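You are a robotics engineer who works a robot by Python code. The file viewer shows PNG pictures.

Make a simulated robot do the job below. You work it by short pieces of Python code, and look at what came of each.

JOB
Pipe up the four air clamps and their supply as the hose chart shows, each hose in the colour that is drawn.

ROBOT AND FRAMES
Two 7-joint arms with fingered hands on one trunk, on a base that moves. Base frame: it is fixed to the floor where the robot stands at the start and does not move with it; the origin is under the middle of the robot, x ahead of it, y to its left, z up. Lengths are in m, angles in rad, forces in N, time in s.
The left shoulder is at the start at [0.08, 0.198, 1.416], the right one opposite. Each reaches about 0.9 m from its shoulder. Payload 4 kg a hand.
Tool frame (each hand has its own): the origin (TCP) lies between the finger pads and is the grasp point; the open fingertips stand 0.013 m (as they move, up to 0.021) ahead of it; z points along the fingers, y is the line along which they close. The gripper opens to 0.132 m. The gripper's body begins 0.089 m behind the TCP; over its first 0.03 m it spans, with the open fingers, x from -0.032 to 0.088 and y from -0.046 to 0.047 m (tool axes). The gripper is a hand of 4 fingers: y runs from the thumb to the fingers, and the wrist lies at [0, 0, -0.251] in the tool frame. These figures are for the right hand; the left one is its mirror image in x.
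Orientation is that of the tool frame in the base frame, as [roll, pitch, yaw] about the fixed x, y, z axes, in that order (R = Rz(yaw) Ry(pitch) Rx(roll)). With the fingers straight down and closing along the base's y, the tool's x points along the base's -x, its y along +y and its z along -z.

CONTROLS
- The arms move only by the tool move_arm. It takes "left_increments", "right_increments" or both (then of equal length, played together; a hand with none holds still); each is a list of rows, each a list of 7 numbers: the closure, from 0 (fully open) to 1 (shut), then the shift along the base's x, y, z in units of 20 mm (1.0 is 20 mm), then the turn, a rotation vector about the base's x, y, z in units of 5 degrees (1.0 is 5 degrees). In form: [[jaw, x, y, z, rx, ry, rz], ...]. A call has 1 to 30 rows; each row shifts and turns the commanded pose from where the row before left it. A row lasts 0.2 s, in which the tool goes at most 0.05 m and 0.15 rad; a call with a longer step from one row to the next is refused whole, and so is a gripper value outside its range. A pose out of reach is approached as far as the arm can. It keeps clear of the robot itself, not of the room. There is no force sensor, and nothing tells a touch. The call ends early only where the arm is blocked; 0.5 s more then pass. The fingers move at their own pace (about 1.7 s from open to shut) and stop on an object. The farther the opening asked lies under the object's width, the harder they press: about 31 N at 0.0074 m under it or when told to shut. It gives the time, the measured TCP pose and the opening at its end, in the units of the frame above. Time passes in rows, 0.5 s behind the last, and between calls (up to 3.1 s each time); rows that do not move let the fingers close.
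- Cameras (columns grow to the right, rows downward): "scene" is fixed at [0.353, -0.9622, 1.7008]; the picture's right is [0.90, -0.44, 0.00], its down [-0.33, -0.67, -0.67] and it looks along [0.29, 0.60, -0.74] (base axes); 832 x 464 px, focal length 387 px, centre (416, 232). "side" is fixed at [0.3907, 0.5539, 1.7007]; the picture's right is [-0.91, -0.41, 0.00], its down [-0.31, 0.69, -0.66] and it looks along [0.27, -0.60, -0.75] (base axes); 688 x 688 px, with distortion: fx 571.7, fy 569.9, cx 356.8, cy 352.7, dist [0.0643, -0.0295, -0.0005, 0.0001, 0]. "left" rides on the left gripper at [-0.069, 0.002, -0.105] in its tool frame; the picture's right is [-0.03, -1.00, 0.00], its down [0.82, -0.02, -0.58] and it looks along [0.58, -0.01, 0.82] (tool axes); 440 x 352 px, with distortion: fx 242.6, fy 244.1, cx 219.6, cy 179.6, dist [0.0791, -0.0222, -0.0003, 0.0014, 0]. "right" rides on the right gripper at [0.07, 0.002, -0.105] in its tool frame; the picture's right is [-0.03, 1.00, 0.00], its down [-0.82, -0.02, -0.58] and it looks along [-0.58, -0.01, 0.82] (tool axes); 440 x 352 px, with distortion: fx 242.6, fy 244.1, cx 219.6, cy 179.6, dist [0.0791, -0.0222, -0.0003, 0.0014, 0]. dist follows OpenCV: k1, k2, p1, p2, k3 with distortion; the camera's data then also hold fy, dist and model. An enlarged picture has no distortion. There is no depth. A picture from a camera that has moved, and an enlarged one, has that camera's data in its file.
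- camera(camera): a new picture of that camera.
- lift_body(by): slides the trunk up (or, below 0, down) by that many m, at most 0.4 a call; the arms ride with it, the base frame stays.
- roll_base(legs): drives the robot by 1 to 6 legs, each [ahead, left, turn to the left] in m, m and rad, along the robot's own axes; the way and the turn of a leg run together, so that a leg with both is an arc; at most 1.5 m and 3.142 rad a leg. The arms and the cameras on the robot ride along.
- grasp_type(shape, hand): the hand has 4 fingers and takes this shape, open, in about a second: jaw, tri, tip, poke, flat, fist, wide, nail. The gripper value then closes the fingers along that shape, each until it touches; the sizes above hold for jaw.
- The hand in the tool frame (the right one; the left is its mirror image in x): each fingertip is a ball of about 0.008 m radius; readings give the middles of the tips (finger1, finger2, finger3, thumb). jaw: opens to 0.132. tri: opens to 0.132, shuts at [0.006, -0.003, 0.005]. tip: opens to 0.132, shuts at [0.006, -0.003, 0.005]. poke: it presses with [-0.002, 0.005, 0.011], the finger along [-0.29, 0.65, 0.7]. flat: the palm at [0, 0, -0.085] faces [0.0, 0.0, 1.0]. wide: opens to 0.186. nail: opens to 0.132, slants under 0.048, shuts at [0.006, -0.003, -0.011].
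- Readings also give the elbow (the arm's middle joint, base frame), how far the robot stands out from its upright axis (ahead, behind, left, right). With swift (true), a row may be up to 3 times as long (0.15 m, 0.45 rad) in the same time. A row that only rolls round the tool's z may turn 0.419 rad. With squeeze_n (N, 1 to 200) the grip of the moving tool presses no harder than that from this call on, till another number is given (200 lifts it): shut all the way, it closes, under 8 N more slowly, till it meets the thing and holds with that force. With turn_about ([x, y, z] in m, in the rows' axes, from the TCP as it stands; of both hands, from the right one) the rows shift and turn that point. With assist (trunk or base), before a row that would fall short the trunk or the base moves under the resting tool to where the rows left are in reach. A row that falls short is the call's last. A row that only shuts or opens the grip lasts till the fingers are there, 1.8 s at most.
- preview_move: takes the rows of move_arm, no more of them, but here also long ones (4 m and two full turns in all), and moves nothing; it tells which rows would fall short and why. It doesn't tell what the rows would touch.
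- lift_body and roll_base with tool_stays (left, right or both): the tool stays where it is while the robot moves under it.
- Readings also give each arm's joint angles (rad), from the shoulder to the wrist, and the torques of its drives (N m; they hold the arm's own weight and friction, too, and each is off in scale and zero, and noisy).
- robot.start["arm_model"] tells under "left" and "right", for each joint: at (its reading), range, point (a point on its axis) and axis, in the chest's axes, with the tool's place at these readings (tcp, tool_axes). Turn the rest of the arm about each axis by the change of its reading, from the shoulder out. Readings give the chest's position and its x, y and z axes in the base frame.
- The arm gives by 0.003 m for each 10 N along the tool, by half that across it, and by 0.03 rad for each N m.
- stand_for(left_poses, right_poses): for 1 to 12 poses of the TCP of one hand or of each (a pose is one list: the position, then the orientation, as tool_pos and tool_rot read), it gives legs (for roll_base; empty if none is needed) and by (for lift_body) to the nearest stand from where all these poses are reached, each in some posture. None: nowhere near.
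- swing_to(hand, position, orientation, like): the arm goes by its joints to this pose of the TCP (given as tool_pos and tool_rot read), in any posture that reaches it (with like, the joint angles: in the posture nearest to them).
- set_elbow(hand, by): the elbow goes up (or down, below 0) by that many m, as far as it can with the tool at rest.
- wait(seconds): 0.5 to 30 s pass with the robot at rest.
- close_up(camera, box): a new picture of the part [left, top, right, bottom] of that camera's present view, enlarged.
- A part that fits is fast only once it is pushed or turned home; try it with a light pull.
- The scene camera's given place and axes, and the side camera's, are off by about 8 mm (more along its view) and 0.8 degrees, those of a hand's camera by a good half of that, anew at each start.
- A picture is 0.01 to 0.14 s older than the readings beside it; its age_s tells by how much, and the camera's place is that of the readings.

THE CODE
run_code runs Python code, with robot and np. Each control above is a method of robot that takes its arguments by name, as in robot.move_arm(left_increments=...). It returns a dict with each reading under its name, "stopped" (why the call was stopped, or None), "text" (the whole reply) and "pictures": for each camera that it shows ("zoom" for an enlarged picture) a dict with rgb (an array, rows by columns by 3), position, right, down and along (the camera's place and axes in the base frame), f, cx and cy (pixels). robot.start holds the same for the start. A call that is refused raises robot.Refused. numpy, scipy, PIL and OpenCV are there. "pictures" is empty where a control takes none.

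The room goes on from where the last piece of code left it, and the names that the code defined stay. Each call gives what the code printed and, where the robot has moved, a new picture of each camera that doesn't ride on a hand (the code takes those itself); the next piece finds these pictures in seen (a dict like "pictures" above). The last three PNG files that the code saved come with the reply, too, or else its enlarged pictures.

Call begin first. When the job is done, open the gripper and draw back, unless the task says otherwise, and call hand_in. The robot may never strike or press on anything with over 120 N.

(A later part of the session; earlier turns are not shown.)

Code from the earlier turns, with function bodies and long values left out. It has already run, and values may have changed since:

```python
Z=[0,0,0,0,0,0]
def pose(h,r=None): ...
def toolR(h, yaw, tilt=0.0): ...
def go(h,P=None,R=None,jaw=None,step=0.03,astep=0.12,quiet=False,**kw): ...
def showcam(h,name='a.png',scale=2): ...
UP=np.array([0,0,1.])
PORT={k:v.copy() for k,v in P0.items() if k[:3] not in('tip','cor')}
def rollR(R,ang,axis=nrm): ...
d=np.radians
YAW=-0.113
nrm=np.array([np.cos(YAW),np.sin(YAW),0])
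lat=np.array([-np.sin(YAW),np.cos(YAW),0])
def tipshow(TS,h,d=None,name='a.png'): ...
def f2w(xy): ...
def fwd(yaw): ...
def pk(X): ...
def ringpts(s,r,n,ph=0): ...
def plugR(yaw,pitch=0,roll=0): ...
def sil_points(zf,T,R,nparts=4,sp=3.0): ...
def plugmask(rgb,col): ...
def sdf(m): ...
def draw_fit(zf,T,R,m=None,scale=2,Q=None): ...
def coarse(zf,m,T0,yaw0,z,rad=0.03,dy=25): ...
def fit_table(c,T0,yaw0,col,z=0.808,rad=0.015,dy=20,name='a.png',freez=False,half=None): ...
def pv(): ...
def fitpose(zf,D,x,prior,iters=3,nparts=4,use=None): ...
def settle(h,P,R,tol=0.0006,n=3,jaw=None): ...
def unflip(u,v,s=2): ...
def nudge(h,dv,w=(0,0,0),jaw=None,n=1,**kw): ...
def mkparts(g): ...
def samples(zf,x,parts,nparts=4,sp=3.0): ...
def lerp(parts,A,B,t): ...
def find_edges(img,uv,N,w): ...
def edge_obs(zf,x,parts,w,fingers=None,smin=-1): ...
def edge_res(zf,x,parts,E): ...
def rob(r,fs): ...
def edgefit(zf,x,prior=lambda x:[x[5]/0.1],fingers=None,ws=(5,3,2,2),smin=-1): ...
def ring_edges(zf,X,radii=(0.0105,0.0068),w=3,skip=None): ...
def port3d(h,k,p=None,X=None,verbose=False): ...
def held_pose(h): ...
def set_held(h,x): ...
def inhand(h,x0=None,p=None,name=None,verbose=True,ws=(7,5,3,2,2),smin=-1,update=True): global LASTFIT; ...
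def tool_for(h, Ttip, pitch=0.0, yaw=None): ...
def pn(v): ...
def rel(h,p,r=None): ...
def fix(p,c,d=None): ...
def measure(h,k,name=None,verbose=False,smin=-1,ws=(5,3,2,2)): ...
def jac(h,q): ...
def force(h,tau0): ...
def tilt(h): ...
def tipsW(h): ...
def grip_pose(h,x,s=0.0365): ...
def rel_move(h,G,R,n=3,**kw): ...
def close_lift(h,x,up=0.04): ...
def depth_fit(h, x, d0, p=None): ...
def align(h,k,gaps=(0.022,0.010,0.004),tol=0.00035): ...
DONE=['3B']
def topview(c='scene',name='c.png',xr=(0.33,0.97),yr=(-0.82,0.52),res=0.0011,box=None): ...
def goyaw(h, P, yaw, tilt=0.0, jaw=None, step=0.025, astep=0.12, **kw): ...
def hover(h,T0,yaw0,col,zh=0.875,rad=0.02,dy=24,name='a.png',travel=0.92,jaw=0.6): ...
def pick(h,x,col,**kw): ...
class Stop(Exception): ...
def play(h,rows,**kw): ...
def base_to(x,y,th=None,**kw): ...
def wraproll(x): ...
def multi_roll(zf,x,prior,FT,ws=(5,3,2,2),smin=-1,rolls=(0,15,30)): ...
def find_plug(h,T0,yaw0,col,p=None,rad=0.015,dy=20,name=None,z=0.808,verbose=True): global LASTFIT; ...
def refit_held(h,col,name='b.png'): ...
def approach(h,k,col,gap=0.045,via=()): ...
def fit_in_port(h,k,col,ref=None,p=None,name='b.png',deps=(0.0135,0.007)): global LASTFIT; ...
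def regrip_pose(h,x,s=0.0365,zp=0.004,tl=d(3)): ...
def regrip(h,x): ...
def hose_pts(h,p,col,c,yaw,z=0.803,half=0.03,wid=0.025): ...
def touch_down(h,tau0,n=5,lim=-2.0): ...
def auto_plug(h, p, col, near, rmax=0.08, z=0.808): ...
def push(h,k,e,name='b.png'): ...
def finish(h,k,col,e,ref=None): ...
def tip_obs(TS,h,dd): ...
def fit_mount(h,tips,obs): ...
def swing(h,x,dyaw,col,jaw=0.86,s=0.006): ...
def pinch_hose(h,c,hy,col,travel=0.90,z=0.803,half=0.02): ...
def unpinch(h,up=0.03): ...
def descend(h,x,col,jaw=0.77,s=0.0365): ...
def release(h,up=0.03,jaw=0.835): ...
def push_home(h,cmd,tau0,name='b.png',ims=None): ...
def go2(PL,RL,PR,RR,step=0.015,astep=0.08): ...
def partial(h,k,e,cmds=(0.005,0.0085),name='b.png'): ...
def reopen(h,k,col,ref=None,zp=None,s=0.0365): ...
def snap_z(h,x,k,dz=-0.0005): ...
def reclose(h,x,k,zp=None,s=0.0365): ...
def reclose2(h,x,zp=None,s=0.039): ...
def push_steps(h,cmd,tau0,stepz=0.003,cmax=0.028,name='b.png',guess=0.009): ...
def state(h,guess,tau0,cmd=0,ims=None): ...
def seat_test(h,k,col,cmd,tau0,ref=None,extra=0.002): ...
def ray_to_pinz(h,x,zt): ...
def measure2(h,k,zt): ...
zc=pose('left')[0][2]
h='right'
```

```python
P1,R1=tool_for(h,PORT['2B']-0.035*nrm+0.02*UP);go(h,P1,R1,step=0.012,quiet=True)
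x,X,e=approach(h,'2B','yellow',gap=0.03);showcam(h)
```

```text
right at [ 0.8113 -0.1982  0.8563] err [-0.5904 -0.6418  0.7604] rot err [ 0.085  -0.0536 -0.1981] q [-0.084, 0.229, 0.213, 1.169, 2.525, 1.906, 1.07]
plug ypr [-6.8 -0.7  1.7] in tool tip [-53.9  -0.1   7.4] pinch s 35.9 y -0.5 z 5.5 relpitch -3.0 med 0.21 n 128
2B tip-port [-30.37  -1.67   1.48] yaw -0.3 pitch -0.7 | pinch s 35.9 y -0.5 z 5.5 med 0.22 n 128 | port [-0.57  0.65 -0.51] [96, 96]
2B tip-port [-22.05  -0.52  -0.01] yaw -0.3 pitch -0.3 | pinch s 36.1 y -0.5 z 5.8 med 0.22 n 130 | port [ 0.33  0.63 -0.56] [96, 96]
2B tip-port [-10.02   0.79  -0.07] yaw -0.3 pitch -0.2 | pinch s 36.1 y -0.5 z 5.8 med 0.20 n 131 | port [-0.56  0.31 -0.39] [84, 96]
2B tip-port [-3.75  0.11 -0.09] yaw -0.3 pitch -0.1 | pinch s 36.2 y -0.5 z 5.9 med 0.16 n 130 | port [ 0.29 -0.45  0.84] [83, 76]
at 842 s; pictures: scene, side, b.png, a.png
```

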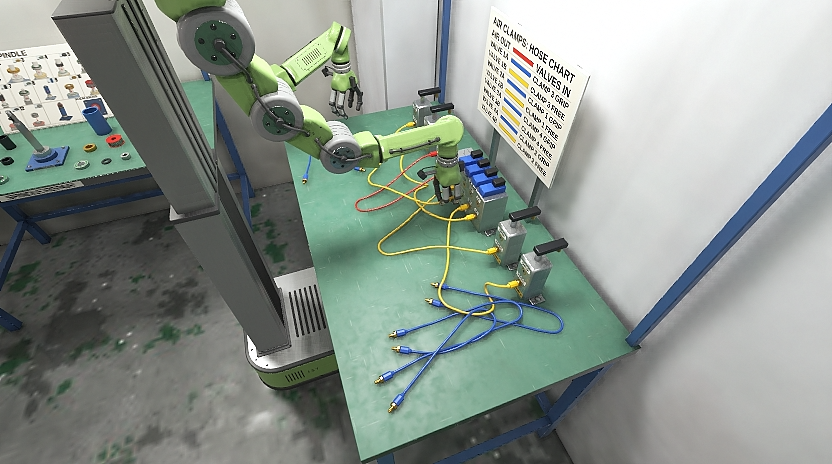

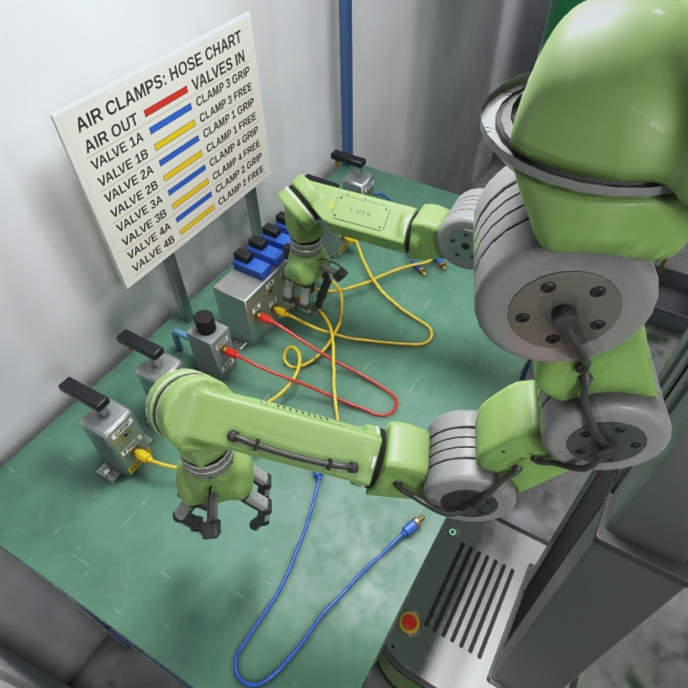

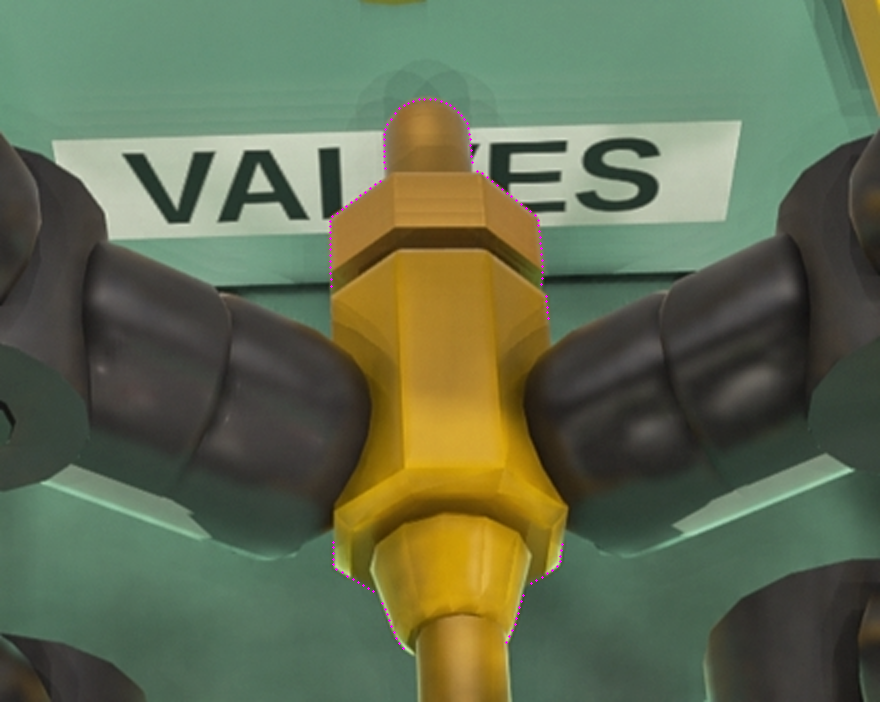

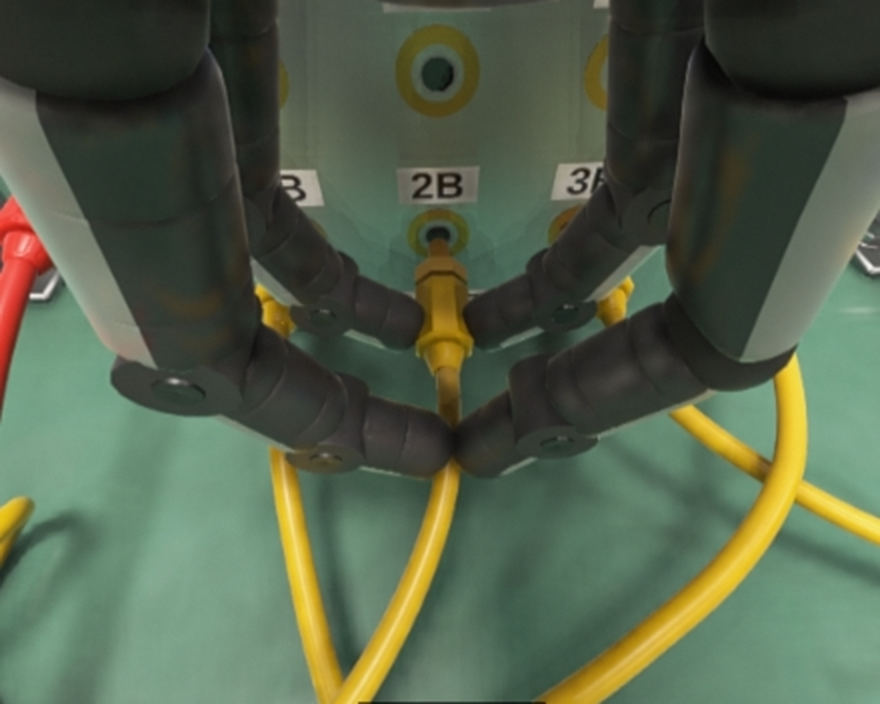

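```python
finish(h,'2B','yellow',e,ref='2A');print(DONE)
```

```text
cmd 5.0 depth 3.55 (sc 0.30) F [ 2.9 -0.1  0.4] yaw -0.2 pitch 0.9 pinch s 36.1 z 6.0 med 0.14 n 98 
  cmd 16.5 depth 8.48 (sc 0.30) F [14.8  0.2 -1.3] yaw -0.4 pitch 1.9 pinch s 35.4 z 5.5 med 0.12 n 99 
  cmd 19.5 depth 9.07 (sc 0.30) F [19.  -0.1 -2.8] yaw -0.4 pitch 2.0 pinch s 35.2 z 5.3 med 0.14 n 97 
  cmd 22.5 depth 12.93 (sc 0.30) F [17.7  0.6 -2.2] yaw -0.5 pitch 0.4 pinch s 34.9 z 4.9 med 0.16 n 98 
  cmd 10.5 depth 13.28 (sc 0.30) F [-5.6 -0.6  2.9] yaw 0.0 pitch -1.2 pinch s 35.9 z 5.5 med 0.20 n 91 
2B in port [13.2   0.11  0.42] yaw 0.4 pitch 0.7 roll 1.5 depth 13.42 sc 0.30 med 0.15 n 118
['3B', 'C4F', '1B', 'C3F', '4B', 'C2F', 'IN', 'OUT', 'C1F', '2B']
at 855 s; pictures: scene, side, b.png, c.png, a.png
```

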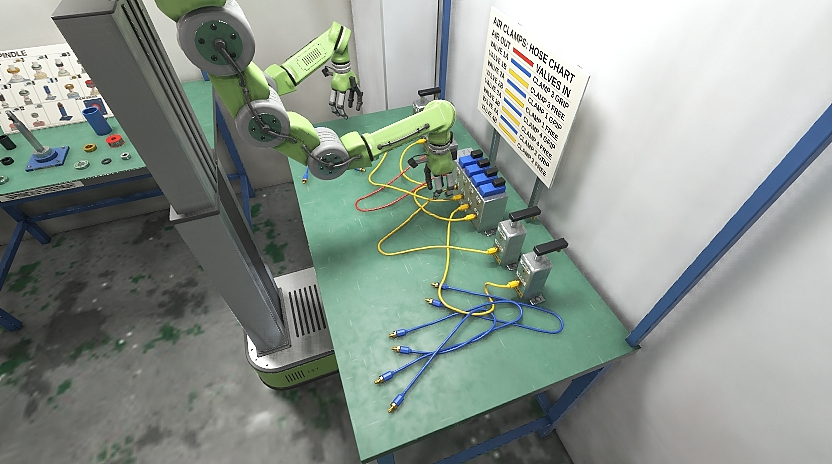

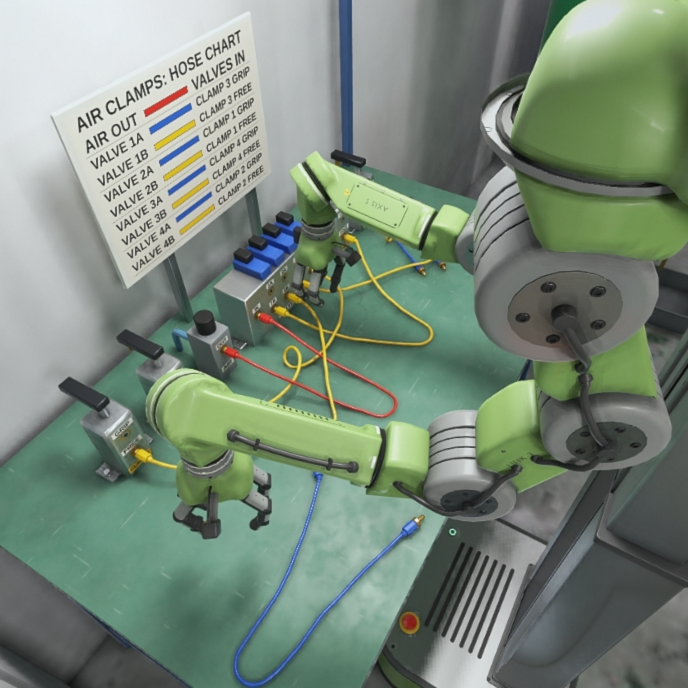

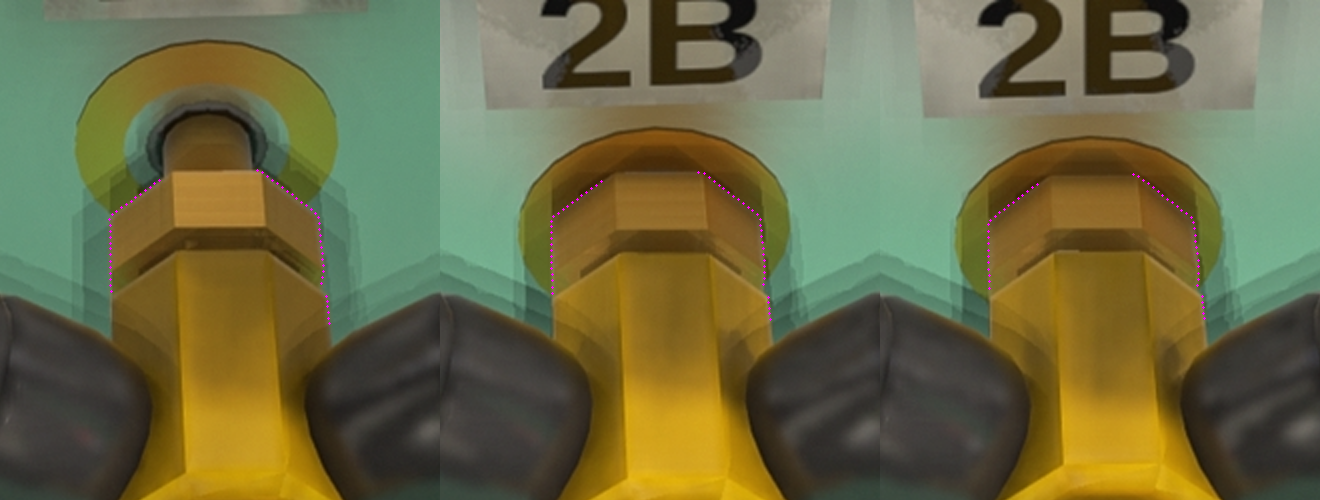

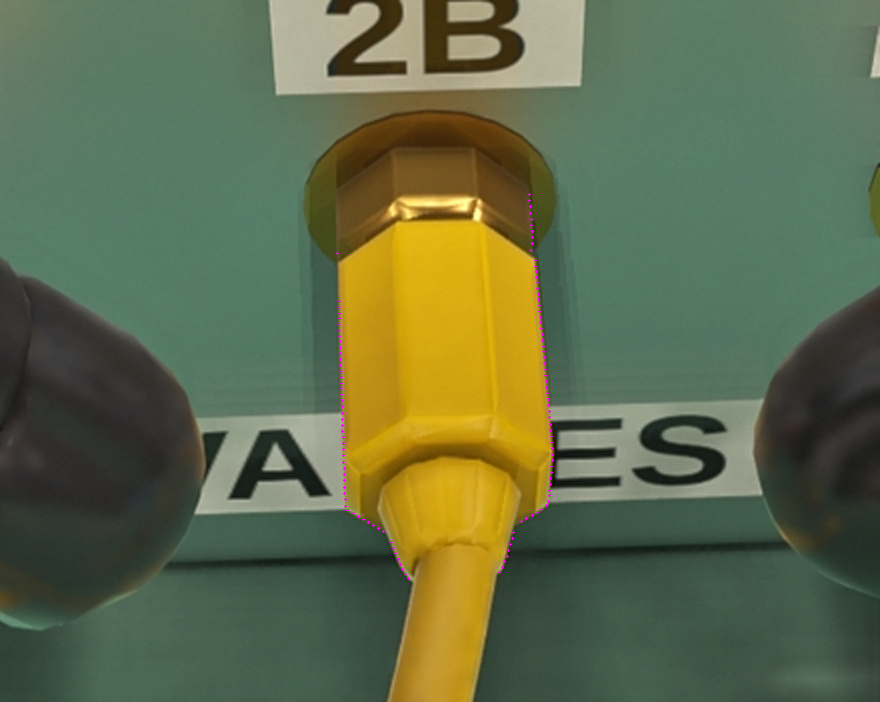

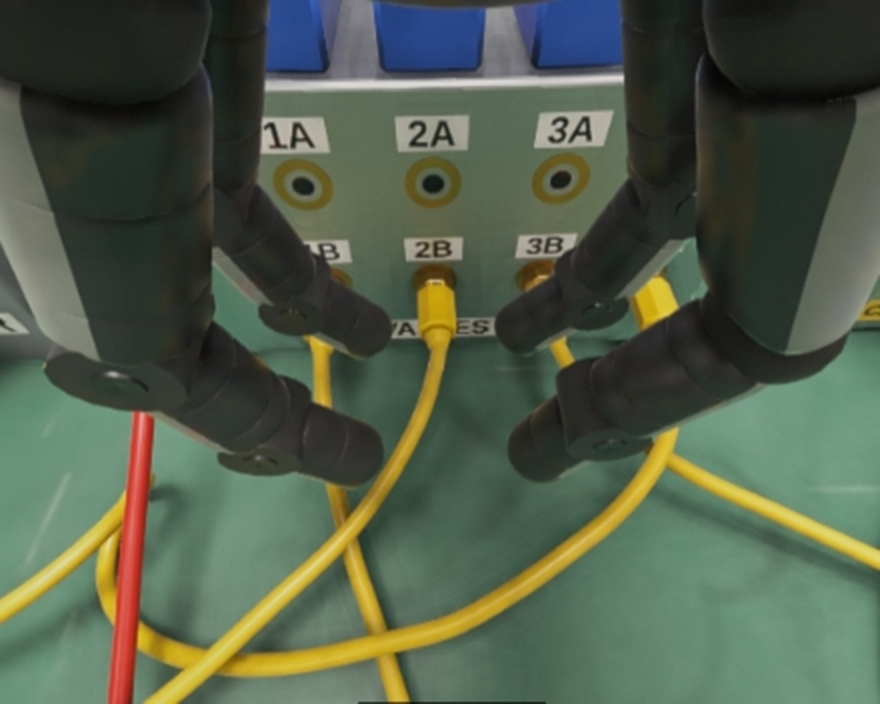

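```python
go('right',np.array([0.76,-0.20,0.96]),toolR('right',YAW),jaw=0.6,quiet=True)
go('right',np.array([0.76,-0.28,0.96]),toolR('right',YAW),jaw=0.6,quiet=True)
base_to(0.25,0.09)
topview('side','c.png',(0.38,0.95),(-0.25,0.5),0.0008,None)
h='left'
x=hover(h,(0.677,0.10),d(-50),'blue',travel=0.93)
```

```text
base [0.2493, 0.0858, -0.104] L [0.657, 0.3706, 0.9389] R [0.7163, -0.2052, 0.962]
left at [0.6402 0.1419 0.9337] err [ 1.7673 -4.0627  3.7   ] rot err [ 0.0651  0.5471 -0.1325] q [-0.323, -0.379, 0.646, 1.618, 2.218, 2.424, 0.195]
plug tip [0.6808 0.1003 0.8062] ypr [-50.9  -1.   44.9] med 0.09 n 203
at 864 s; pictures: scene, side, c.png, a.png, b.png
```

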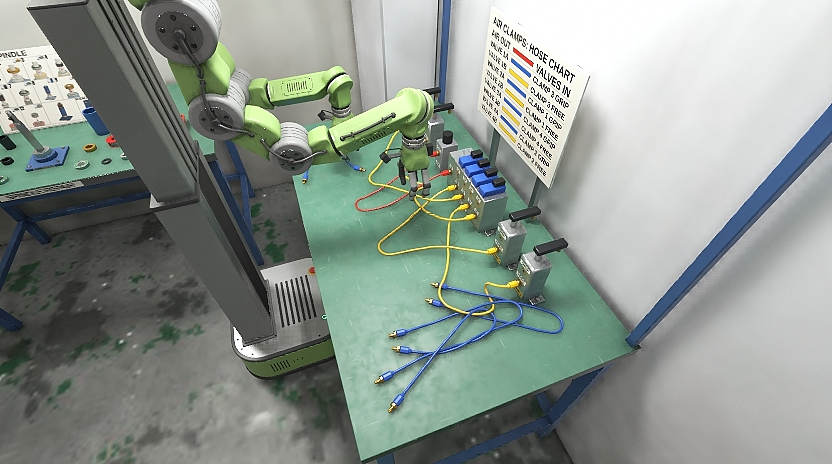

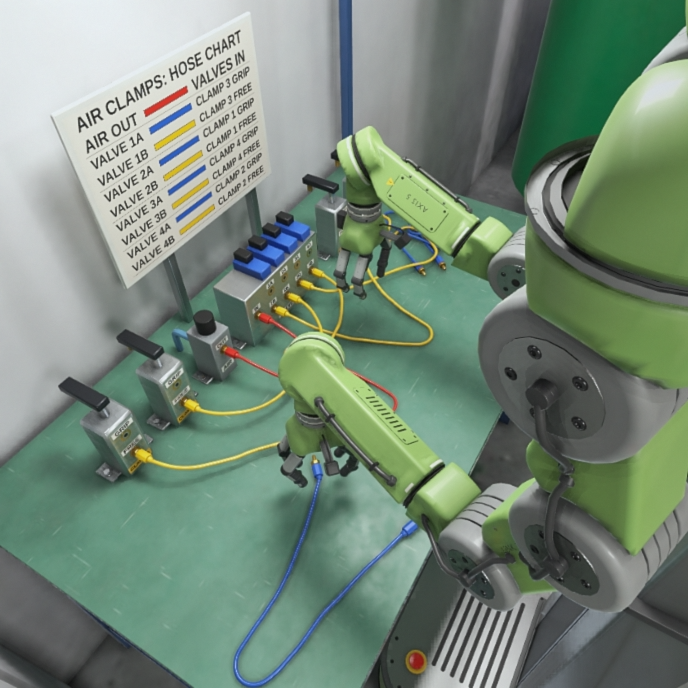

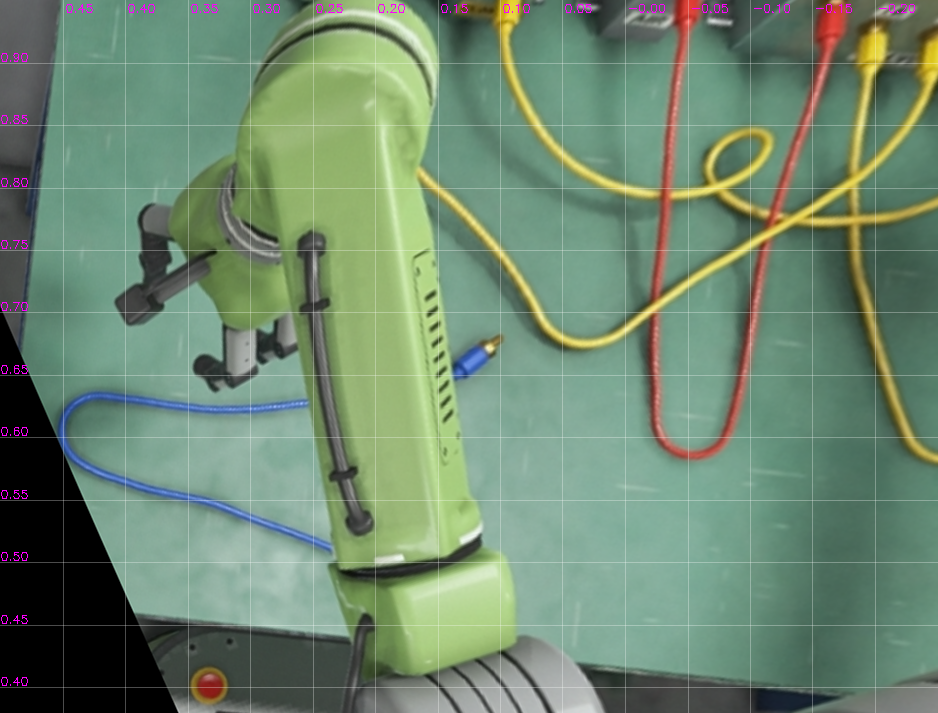

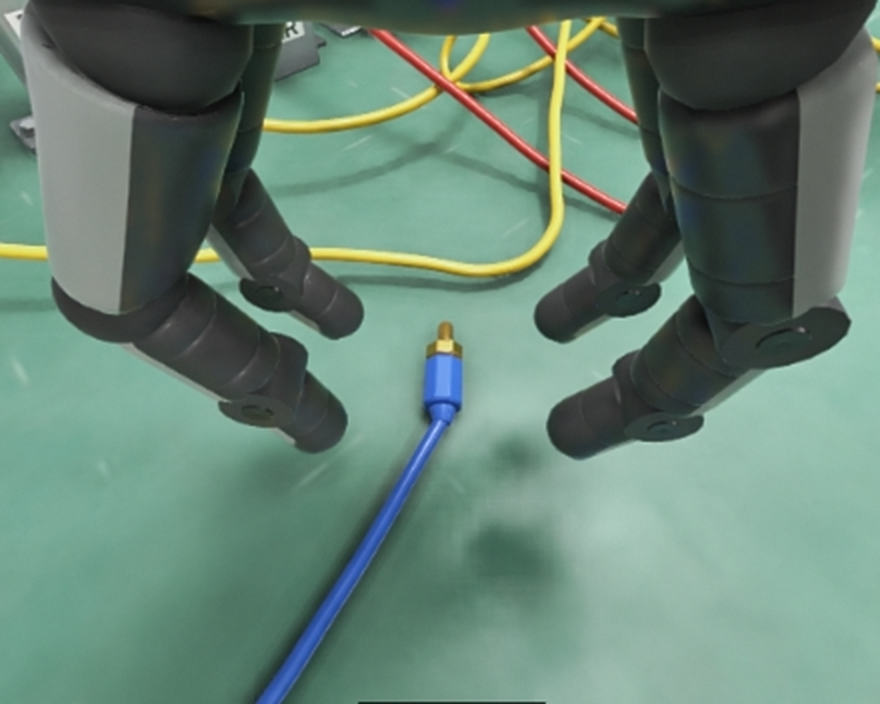

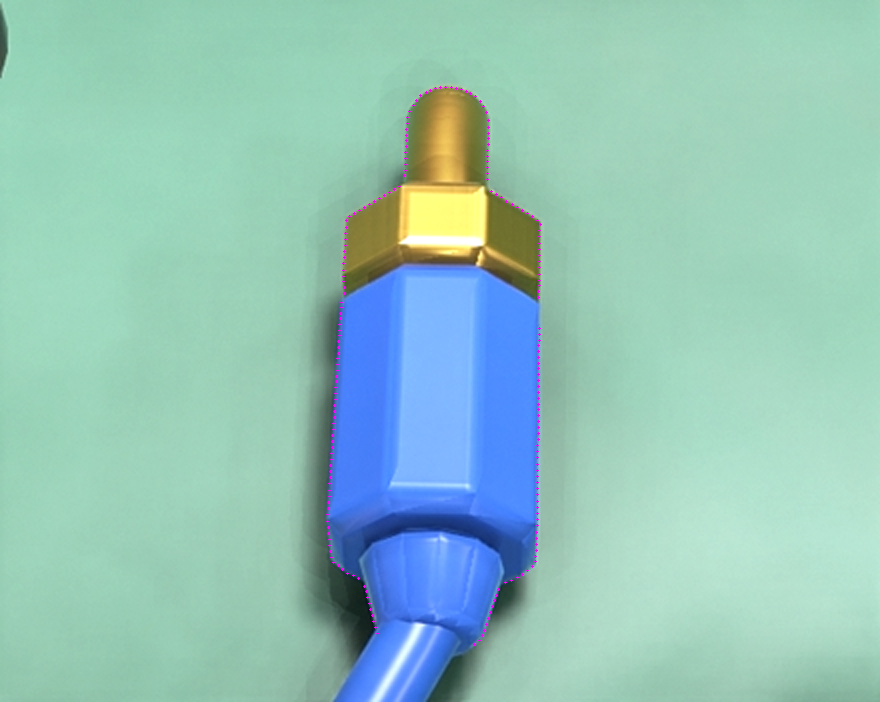

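```python
x=descend(h,x,'blue',jaw=0.65);showcam(h)
```

```text
plug tip [0.6804 0.099  0.8061] ypr [-50.8  -0.8  -0. ] med 0.10 n 195
touch [ 0.2  0.3 -3. ] [0.6453 0.1446 0.815 ]
plug ypr [-50.8  -0.6   0.1] in tool tip [55.5  0.2  9.2] pinch s 37.5 y 0.3 z 8.6 relpitch -0.9 med 0.10 n 207
at 870 s; pictures: scene, side, b.png, a.png
```

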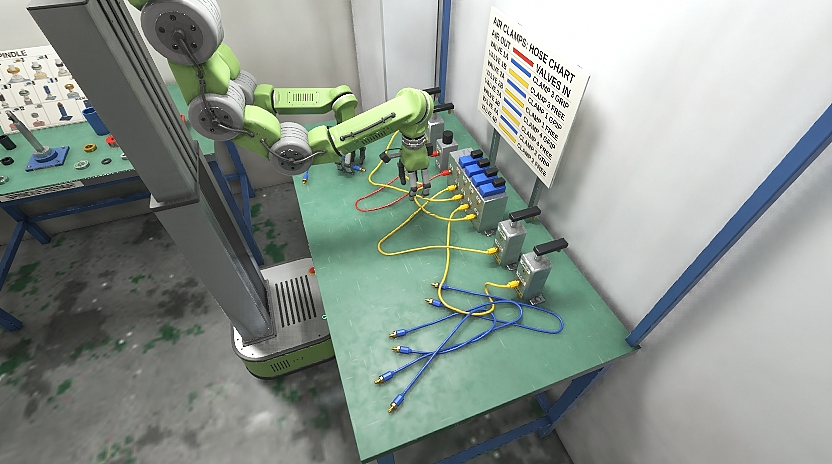

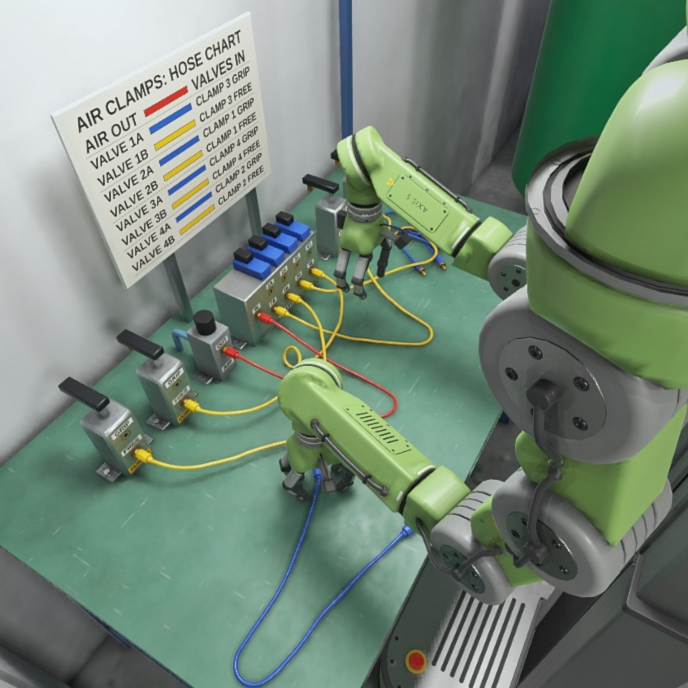

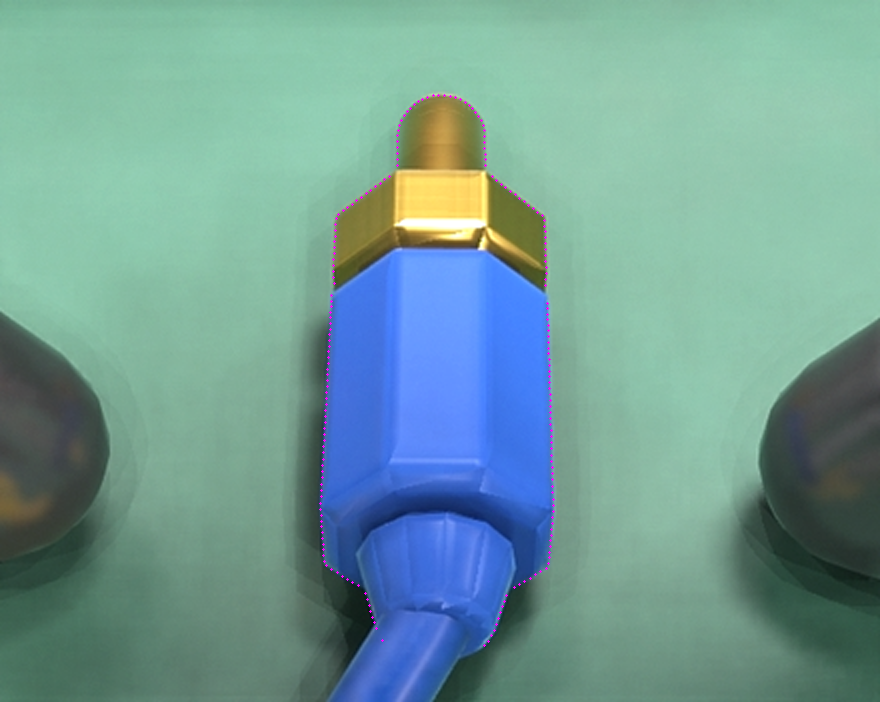

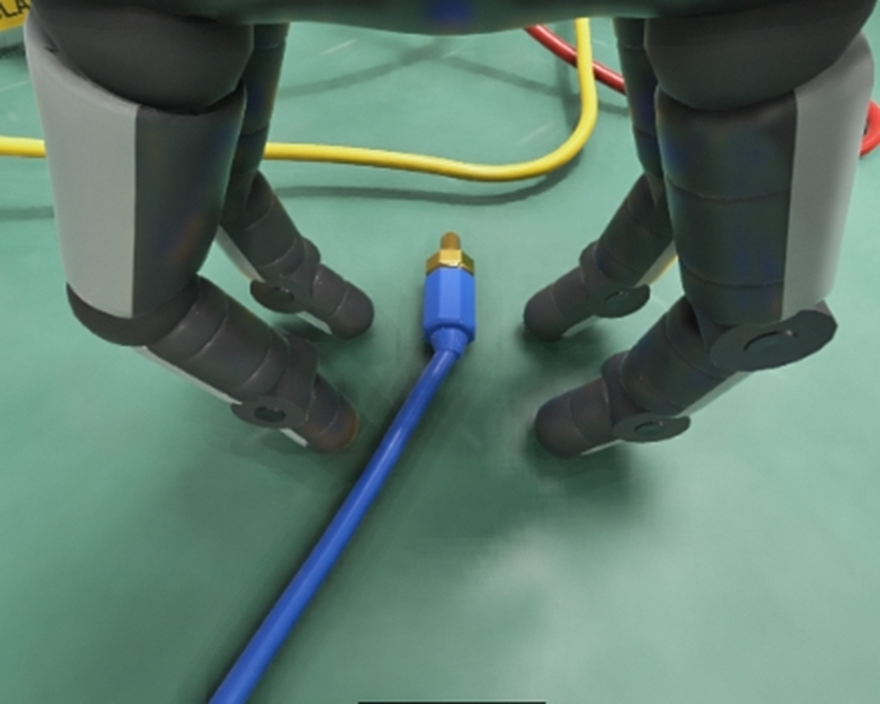

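```python
play(h,[[0.71]+Z]*2+[[0.77]+Z]*2)
close_lift(h,x);x=refit_held(h,'blue');showcam(h)
```

```text
tips [[-0.0182, 0.0062, 0.002], [0.0182, 0.0123, 0.0033], [0.0182, -0.0121, 0.0039], [-0.0194, -0.0102, 0.0032]]
plug ypr [-48.   -1.1  -0.6] in tool tip [55.1 -1.6  7.9] pinch s 37.2 y 0.3 z 7.1 relpitch -1.1 med 0.21 n 131
at 877 s; pictures: scene, side, b.png, a.png
```

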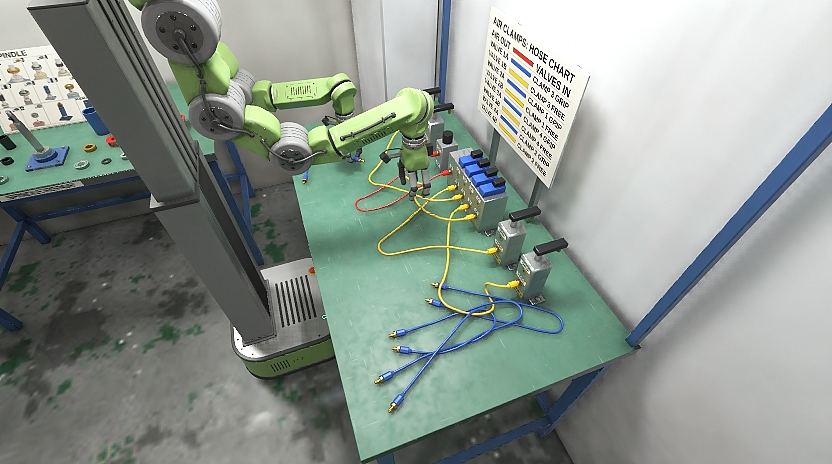

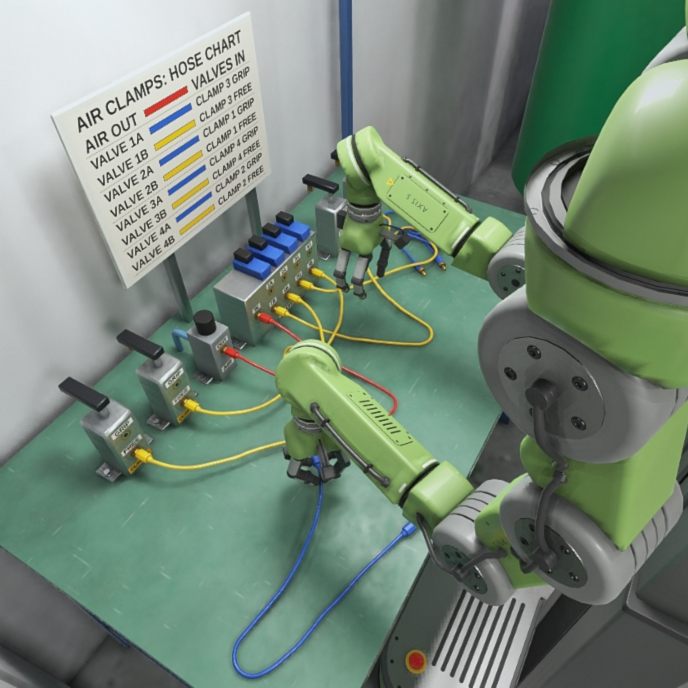

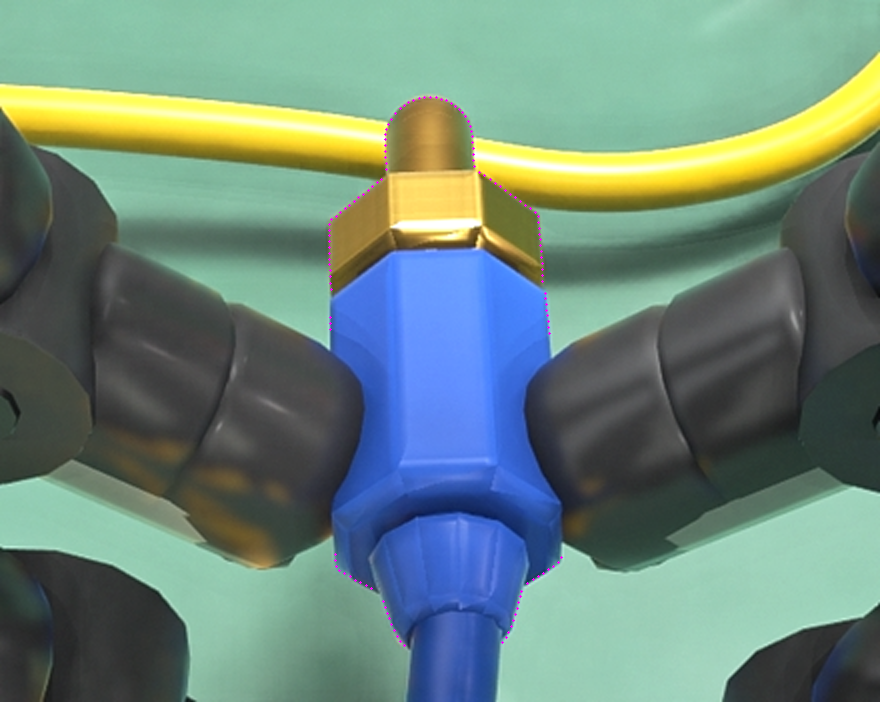

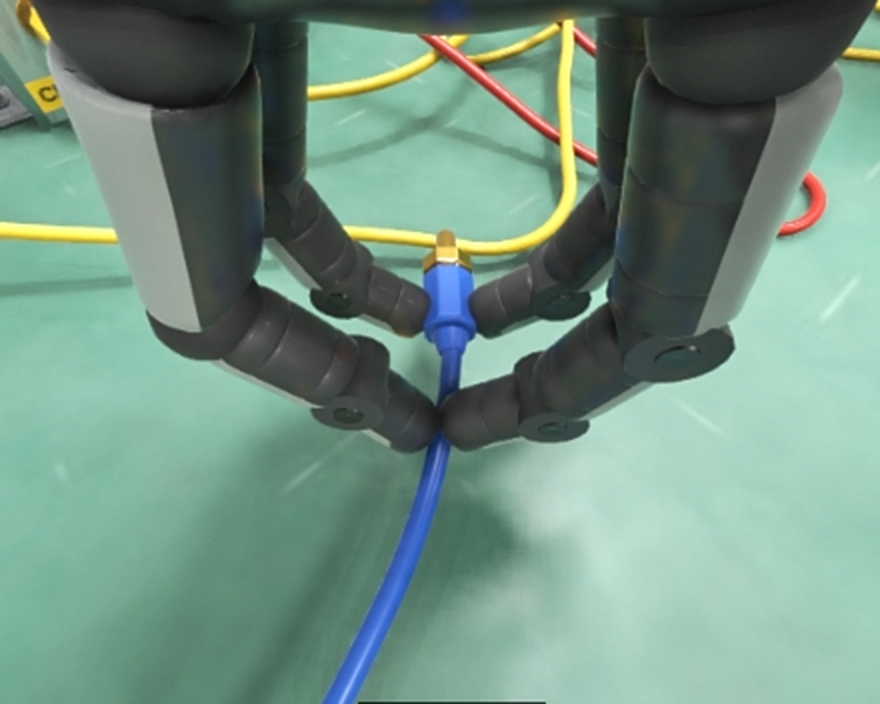

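```python
goyaw(h,np.array([0.73,0.185,0.895]),d(-42),step=0.01,astep=0.05,quiet=True)
goyaw(h,np.array([0.81,0.245,0.906]),d(-20),step=0.01,astep=0.05)
topview('side','c.png',(0.38,0.95),(-0.05,0.5),0.0008,None)
```

```text
left at [0.8085 0.2451 0.9044] err [-1.5  0.1 -1.6] rot err [ 0.1447  0.4961 -0.0534] q [0.037, 0.19, 0.372, 1.164, 2.391, 2.154, 0.538]
at 883 s; pictures: scene, side, c.png
```

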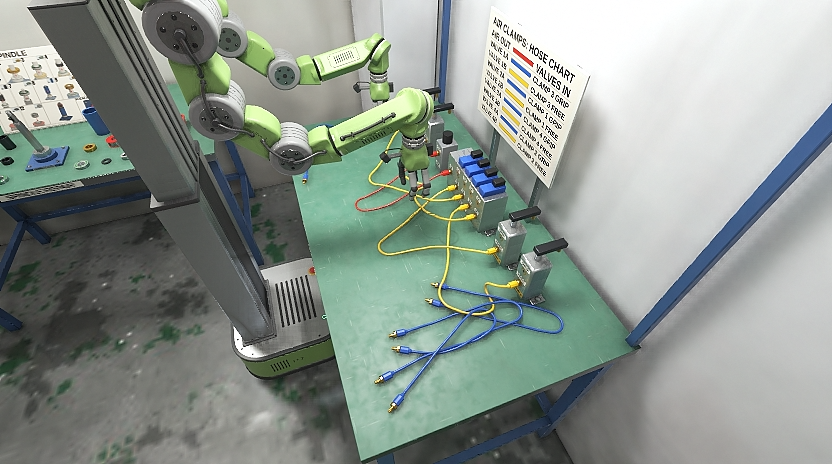

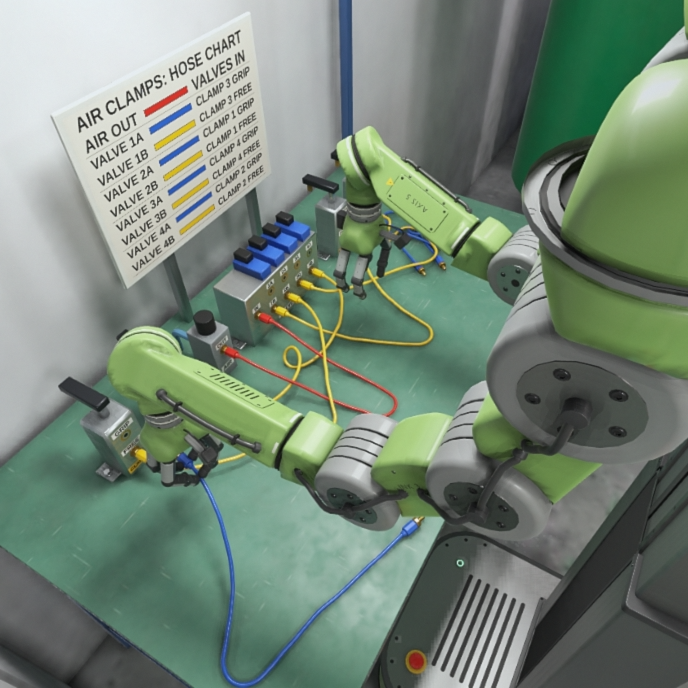

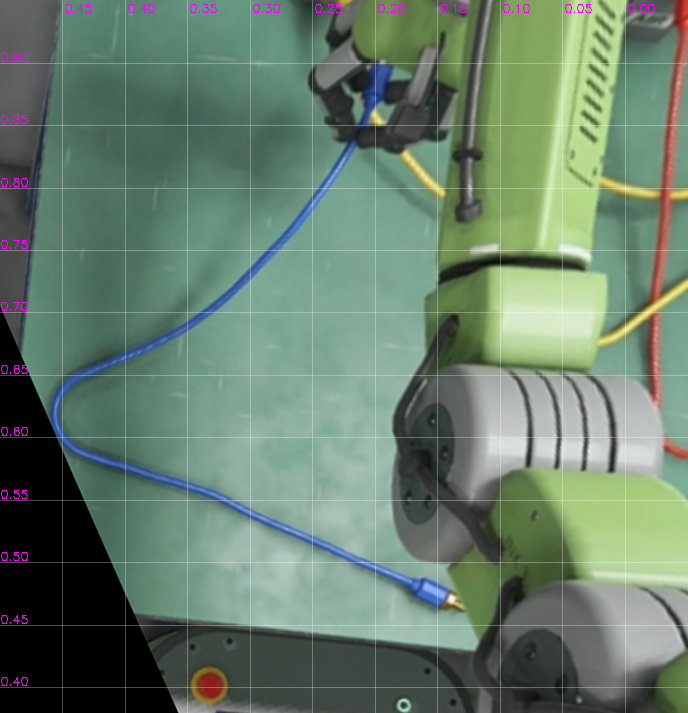

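```python
base_to(0.29,0.086,tool_stays='left')
x,X,e=approach(h,'C1G','blue');showcam(h)
```

```text
base [0.292, 0.085, -0.099] L [0.8069, 0.2456, 0.9063] R [0.7579, -0.2079, 0.9587]
left at [0.8474 0.2451 0.9071] err [ 1.7204 -1.0299  0.2697] rot err [0.1171 0.1503 0.0711] q [0.038, 0.166, 0.368, 1.218, 2.395, 2.152, 0.724]
plug ypr [-6.8  0.2  0.1] in tool tip [55.4 -1.4  7.9] pinch s 37.4 y 0.3 z 7.4 relpitch -0.8 med 0.29 n 128
C1G tip-port [-44.32  -2.5    3.16] yaw -0.3 pitch 0.2 | pinch s 37.4 y 0.3 z 7.4 med 0.31 n 129 | port [ 1.3   1.29 -2.73] [96, 96]
C1G tip-port [-22.68  -0.23   0.44] yaw -0.5 pitch -0.3 | pinch s 36.8 y 0.3 z 6.7 med 0.23 n 129 | port [ 0.79  1.27 -2.82] [96, 96]
C1G tip-port [-9.49  0.08 -0.15] yaw -0.5 pitch 0.2 | pinch s 37.1 y 0.3 z 7.1 med 0.17 n 133 | port [ 2.38  1.   -2.45] [84, 94]
C1G tip-port [-3.81  0.58  0.53] yaw -0.5 pitch 0.3 | pinch s 37.1 y 0.3 z 7.1 med 0.18 n 133 | port [ 1.21  1.79 -2.59] [83, 77]
C1G tip-port [-3.82 -0.07 -0.6 ] yaw -0.5 pitch 0.3 | pinch s 37.2 y 0.3 z 7.1 med 0.20 n 133 | port [ 1.48  2.17 -2.59] [84, 77]
C1G tip-port [-3.83 -0.33  0.61] yaw -0.5 pitch 0.3 | pinch s 37.2 y 0.3 z 7.1 med 0.18 n 133 | port [ 1.18  2.6  -2.31] [82, 77]
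C1G tip-port [-3.56 -0.01 -0.39] yaw -0.4 pitch 0.3 | pinch s 37.1 y 0.3 z 7.1 med 0.18 n 133 | port [ 1.12  2.01 -2.79] [84, 77]
C1G tip-port [-4.65 -0.29  0.54] yaw -0.5 pitch 0.3 | pinch s 37.2 y 0.3 z 7.2 med 0.17 n 133 | port [-0.03  2.01 -2.05] [83, 78]
at 895 s; pictures: scene, side, b.png, a.png
```

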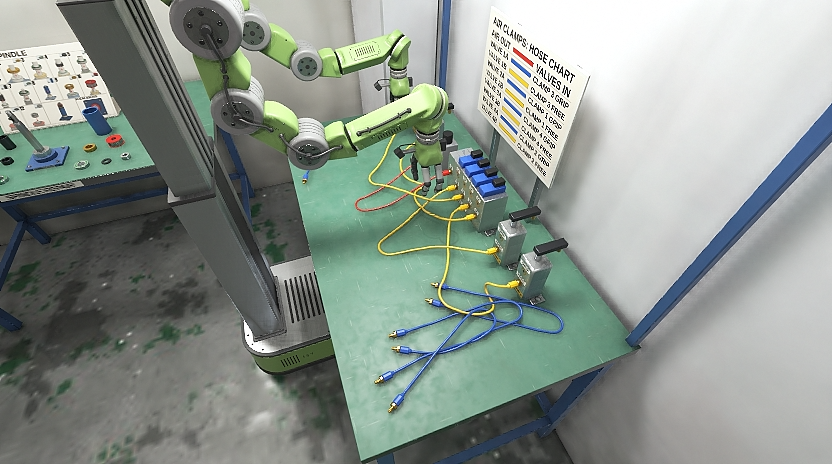

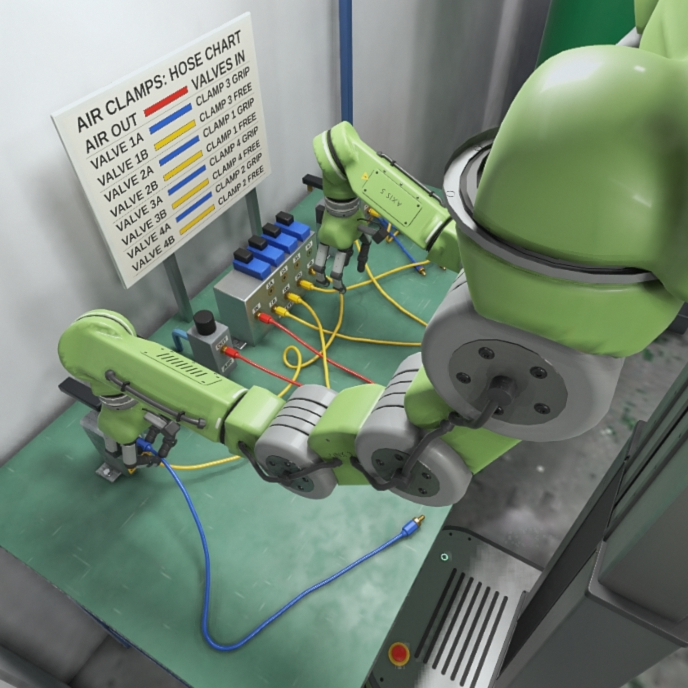

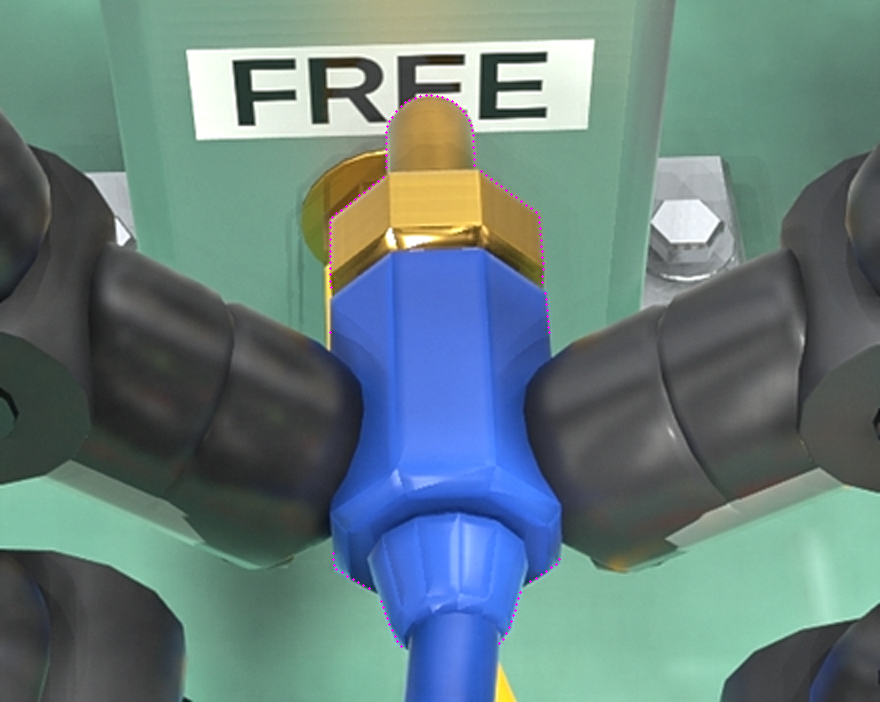

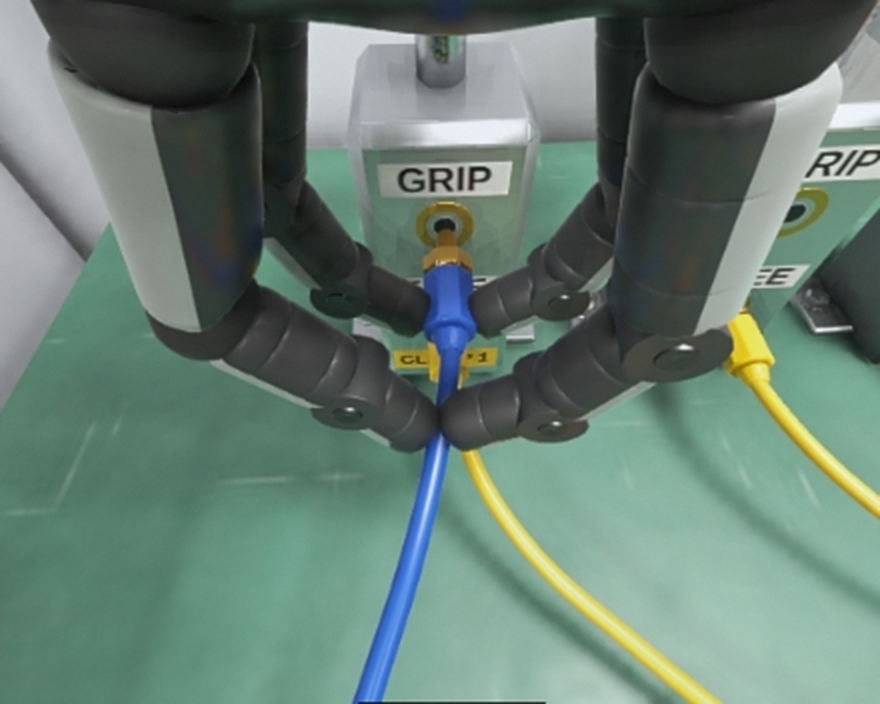

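```python
e2=(e@nrm)*nrm+0.55*((e@lat)*lat+e[2]*UP)
finish(h,'C1G','blue',e2,ref=None);print(DONE)
```

```text
cmd 5.0 depth 3.44 (sc 0.30) F [ 5.1 -0.3 -1.1] yaw -0.5 pitch 0.2 pinch s 36.8 z 6.9 med 0.18 n 99 
  cmd 16.5 depth 8.35 (sc 0.30) F [20.2 -1.  -4.9] yaw 0.1 pitch 1.9 pinch s 36.2 z 6.5 med 0.12 n 97 
  cmd 19.5 depth 12.90 (sc 0.30) F [19.6 -0.9 -5.5] yaw 0.1 pitch 1.8 pinch s 36.2 z 6.6 med 0.12 n 96 
  cmd 9.7 depth 13.22 (sc 0.30) F [-5.9  0.3  3. ] yaw -0.5 pitch 0.4 pinch s 37.1 z 7.0 med 0.18 n 98 
C1G in port [14.72  1.54 -0.47] yaw -0.4 pitch 3.9 roll -0.5 depth 14.02 sc 0.30 med 0.13 n 129
['3B', 'C4F', '1B', 'C3F', '4B', 'C2F', 'IN', 'OUT', 'C1F', '2B', 'C1G']
at 907 s; pictures: scene, side, b.png, c.png, a.png
```

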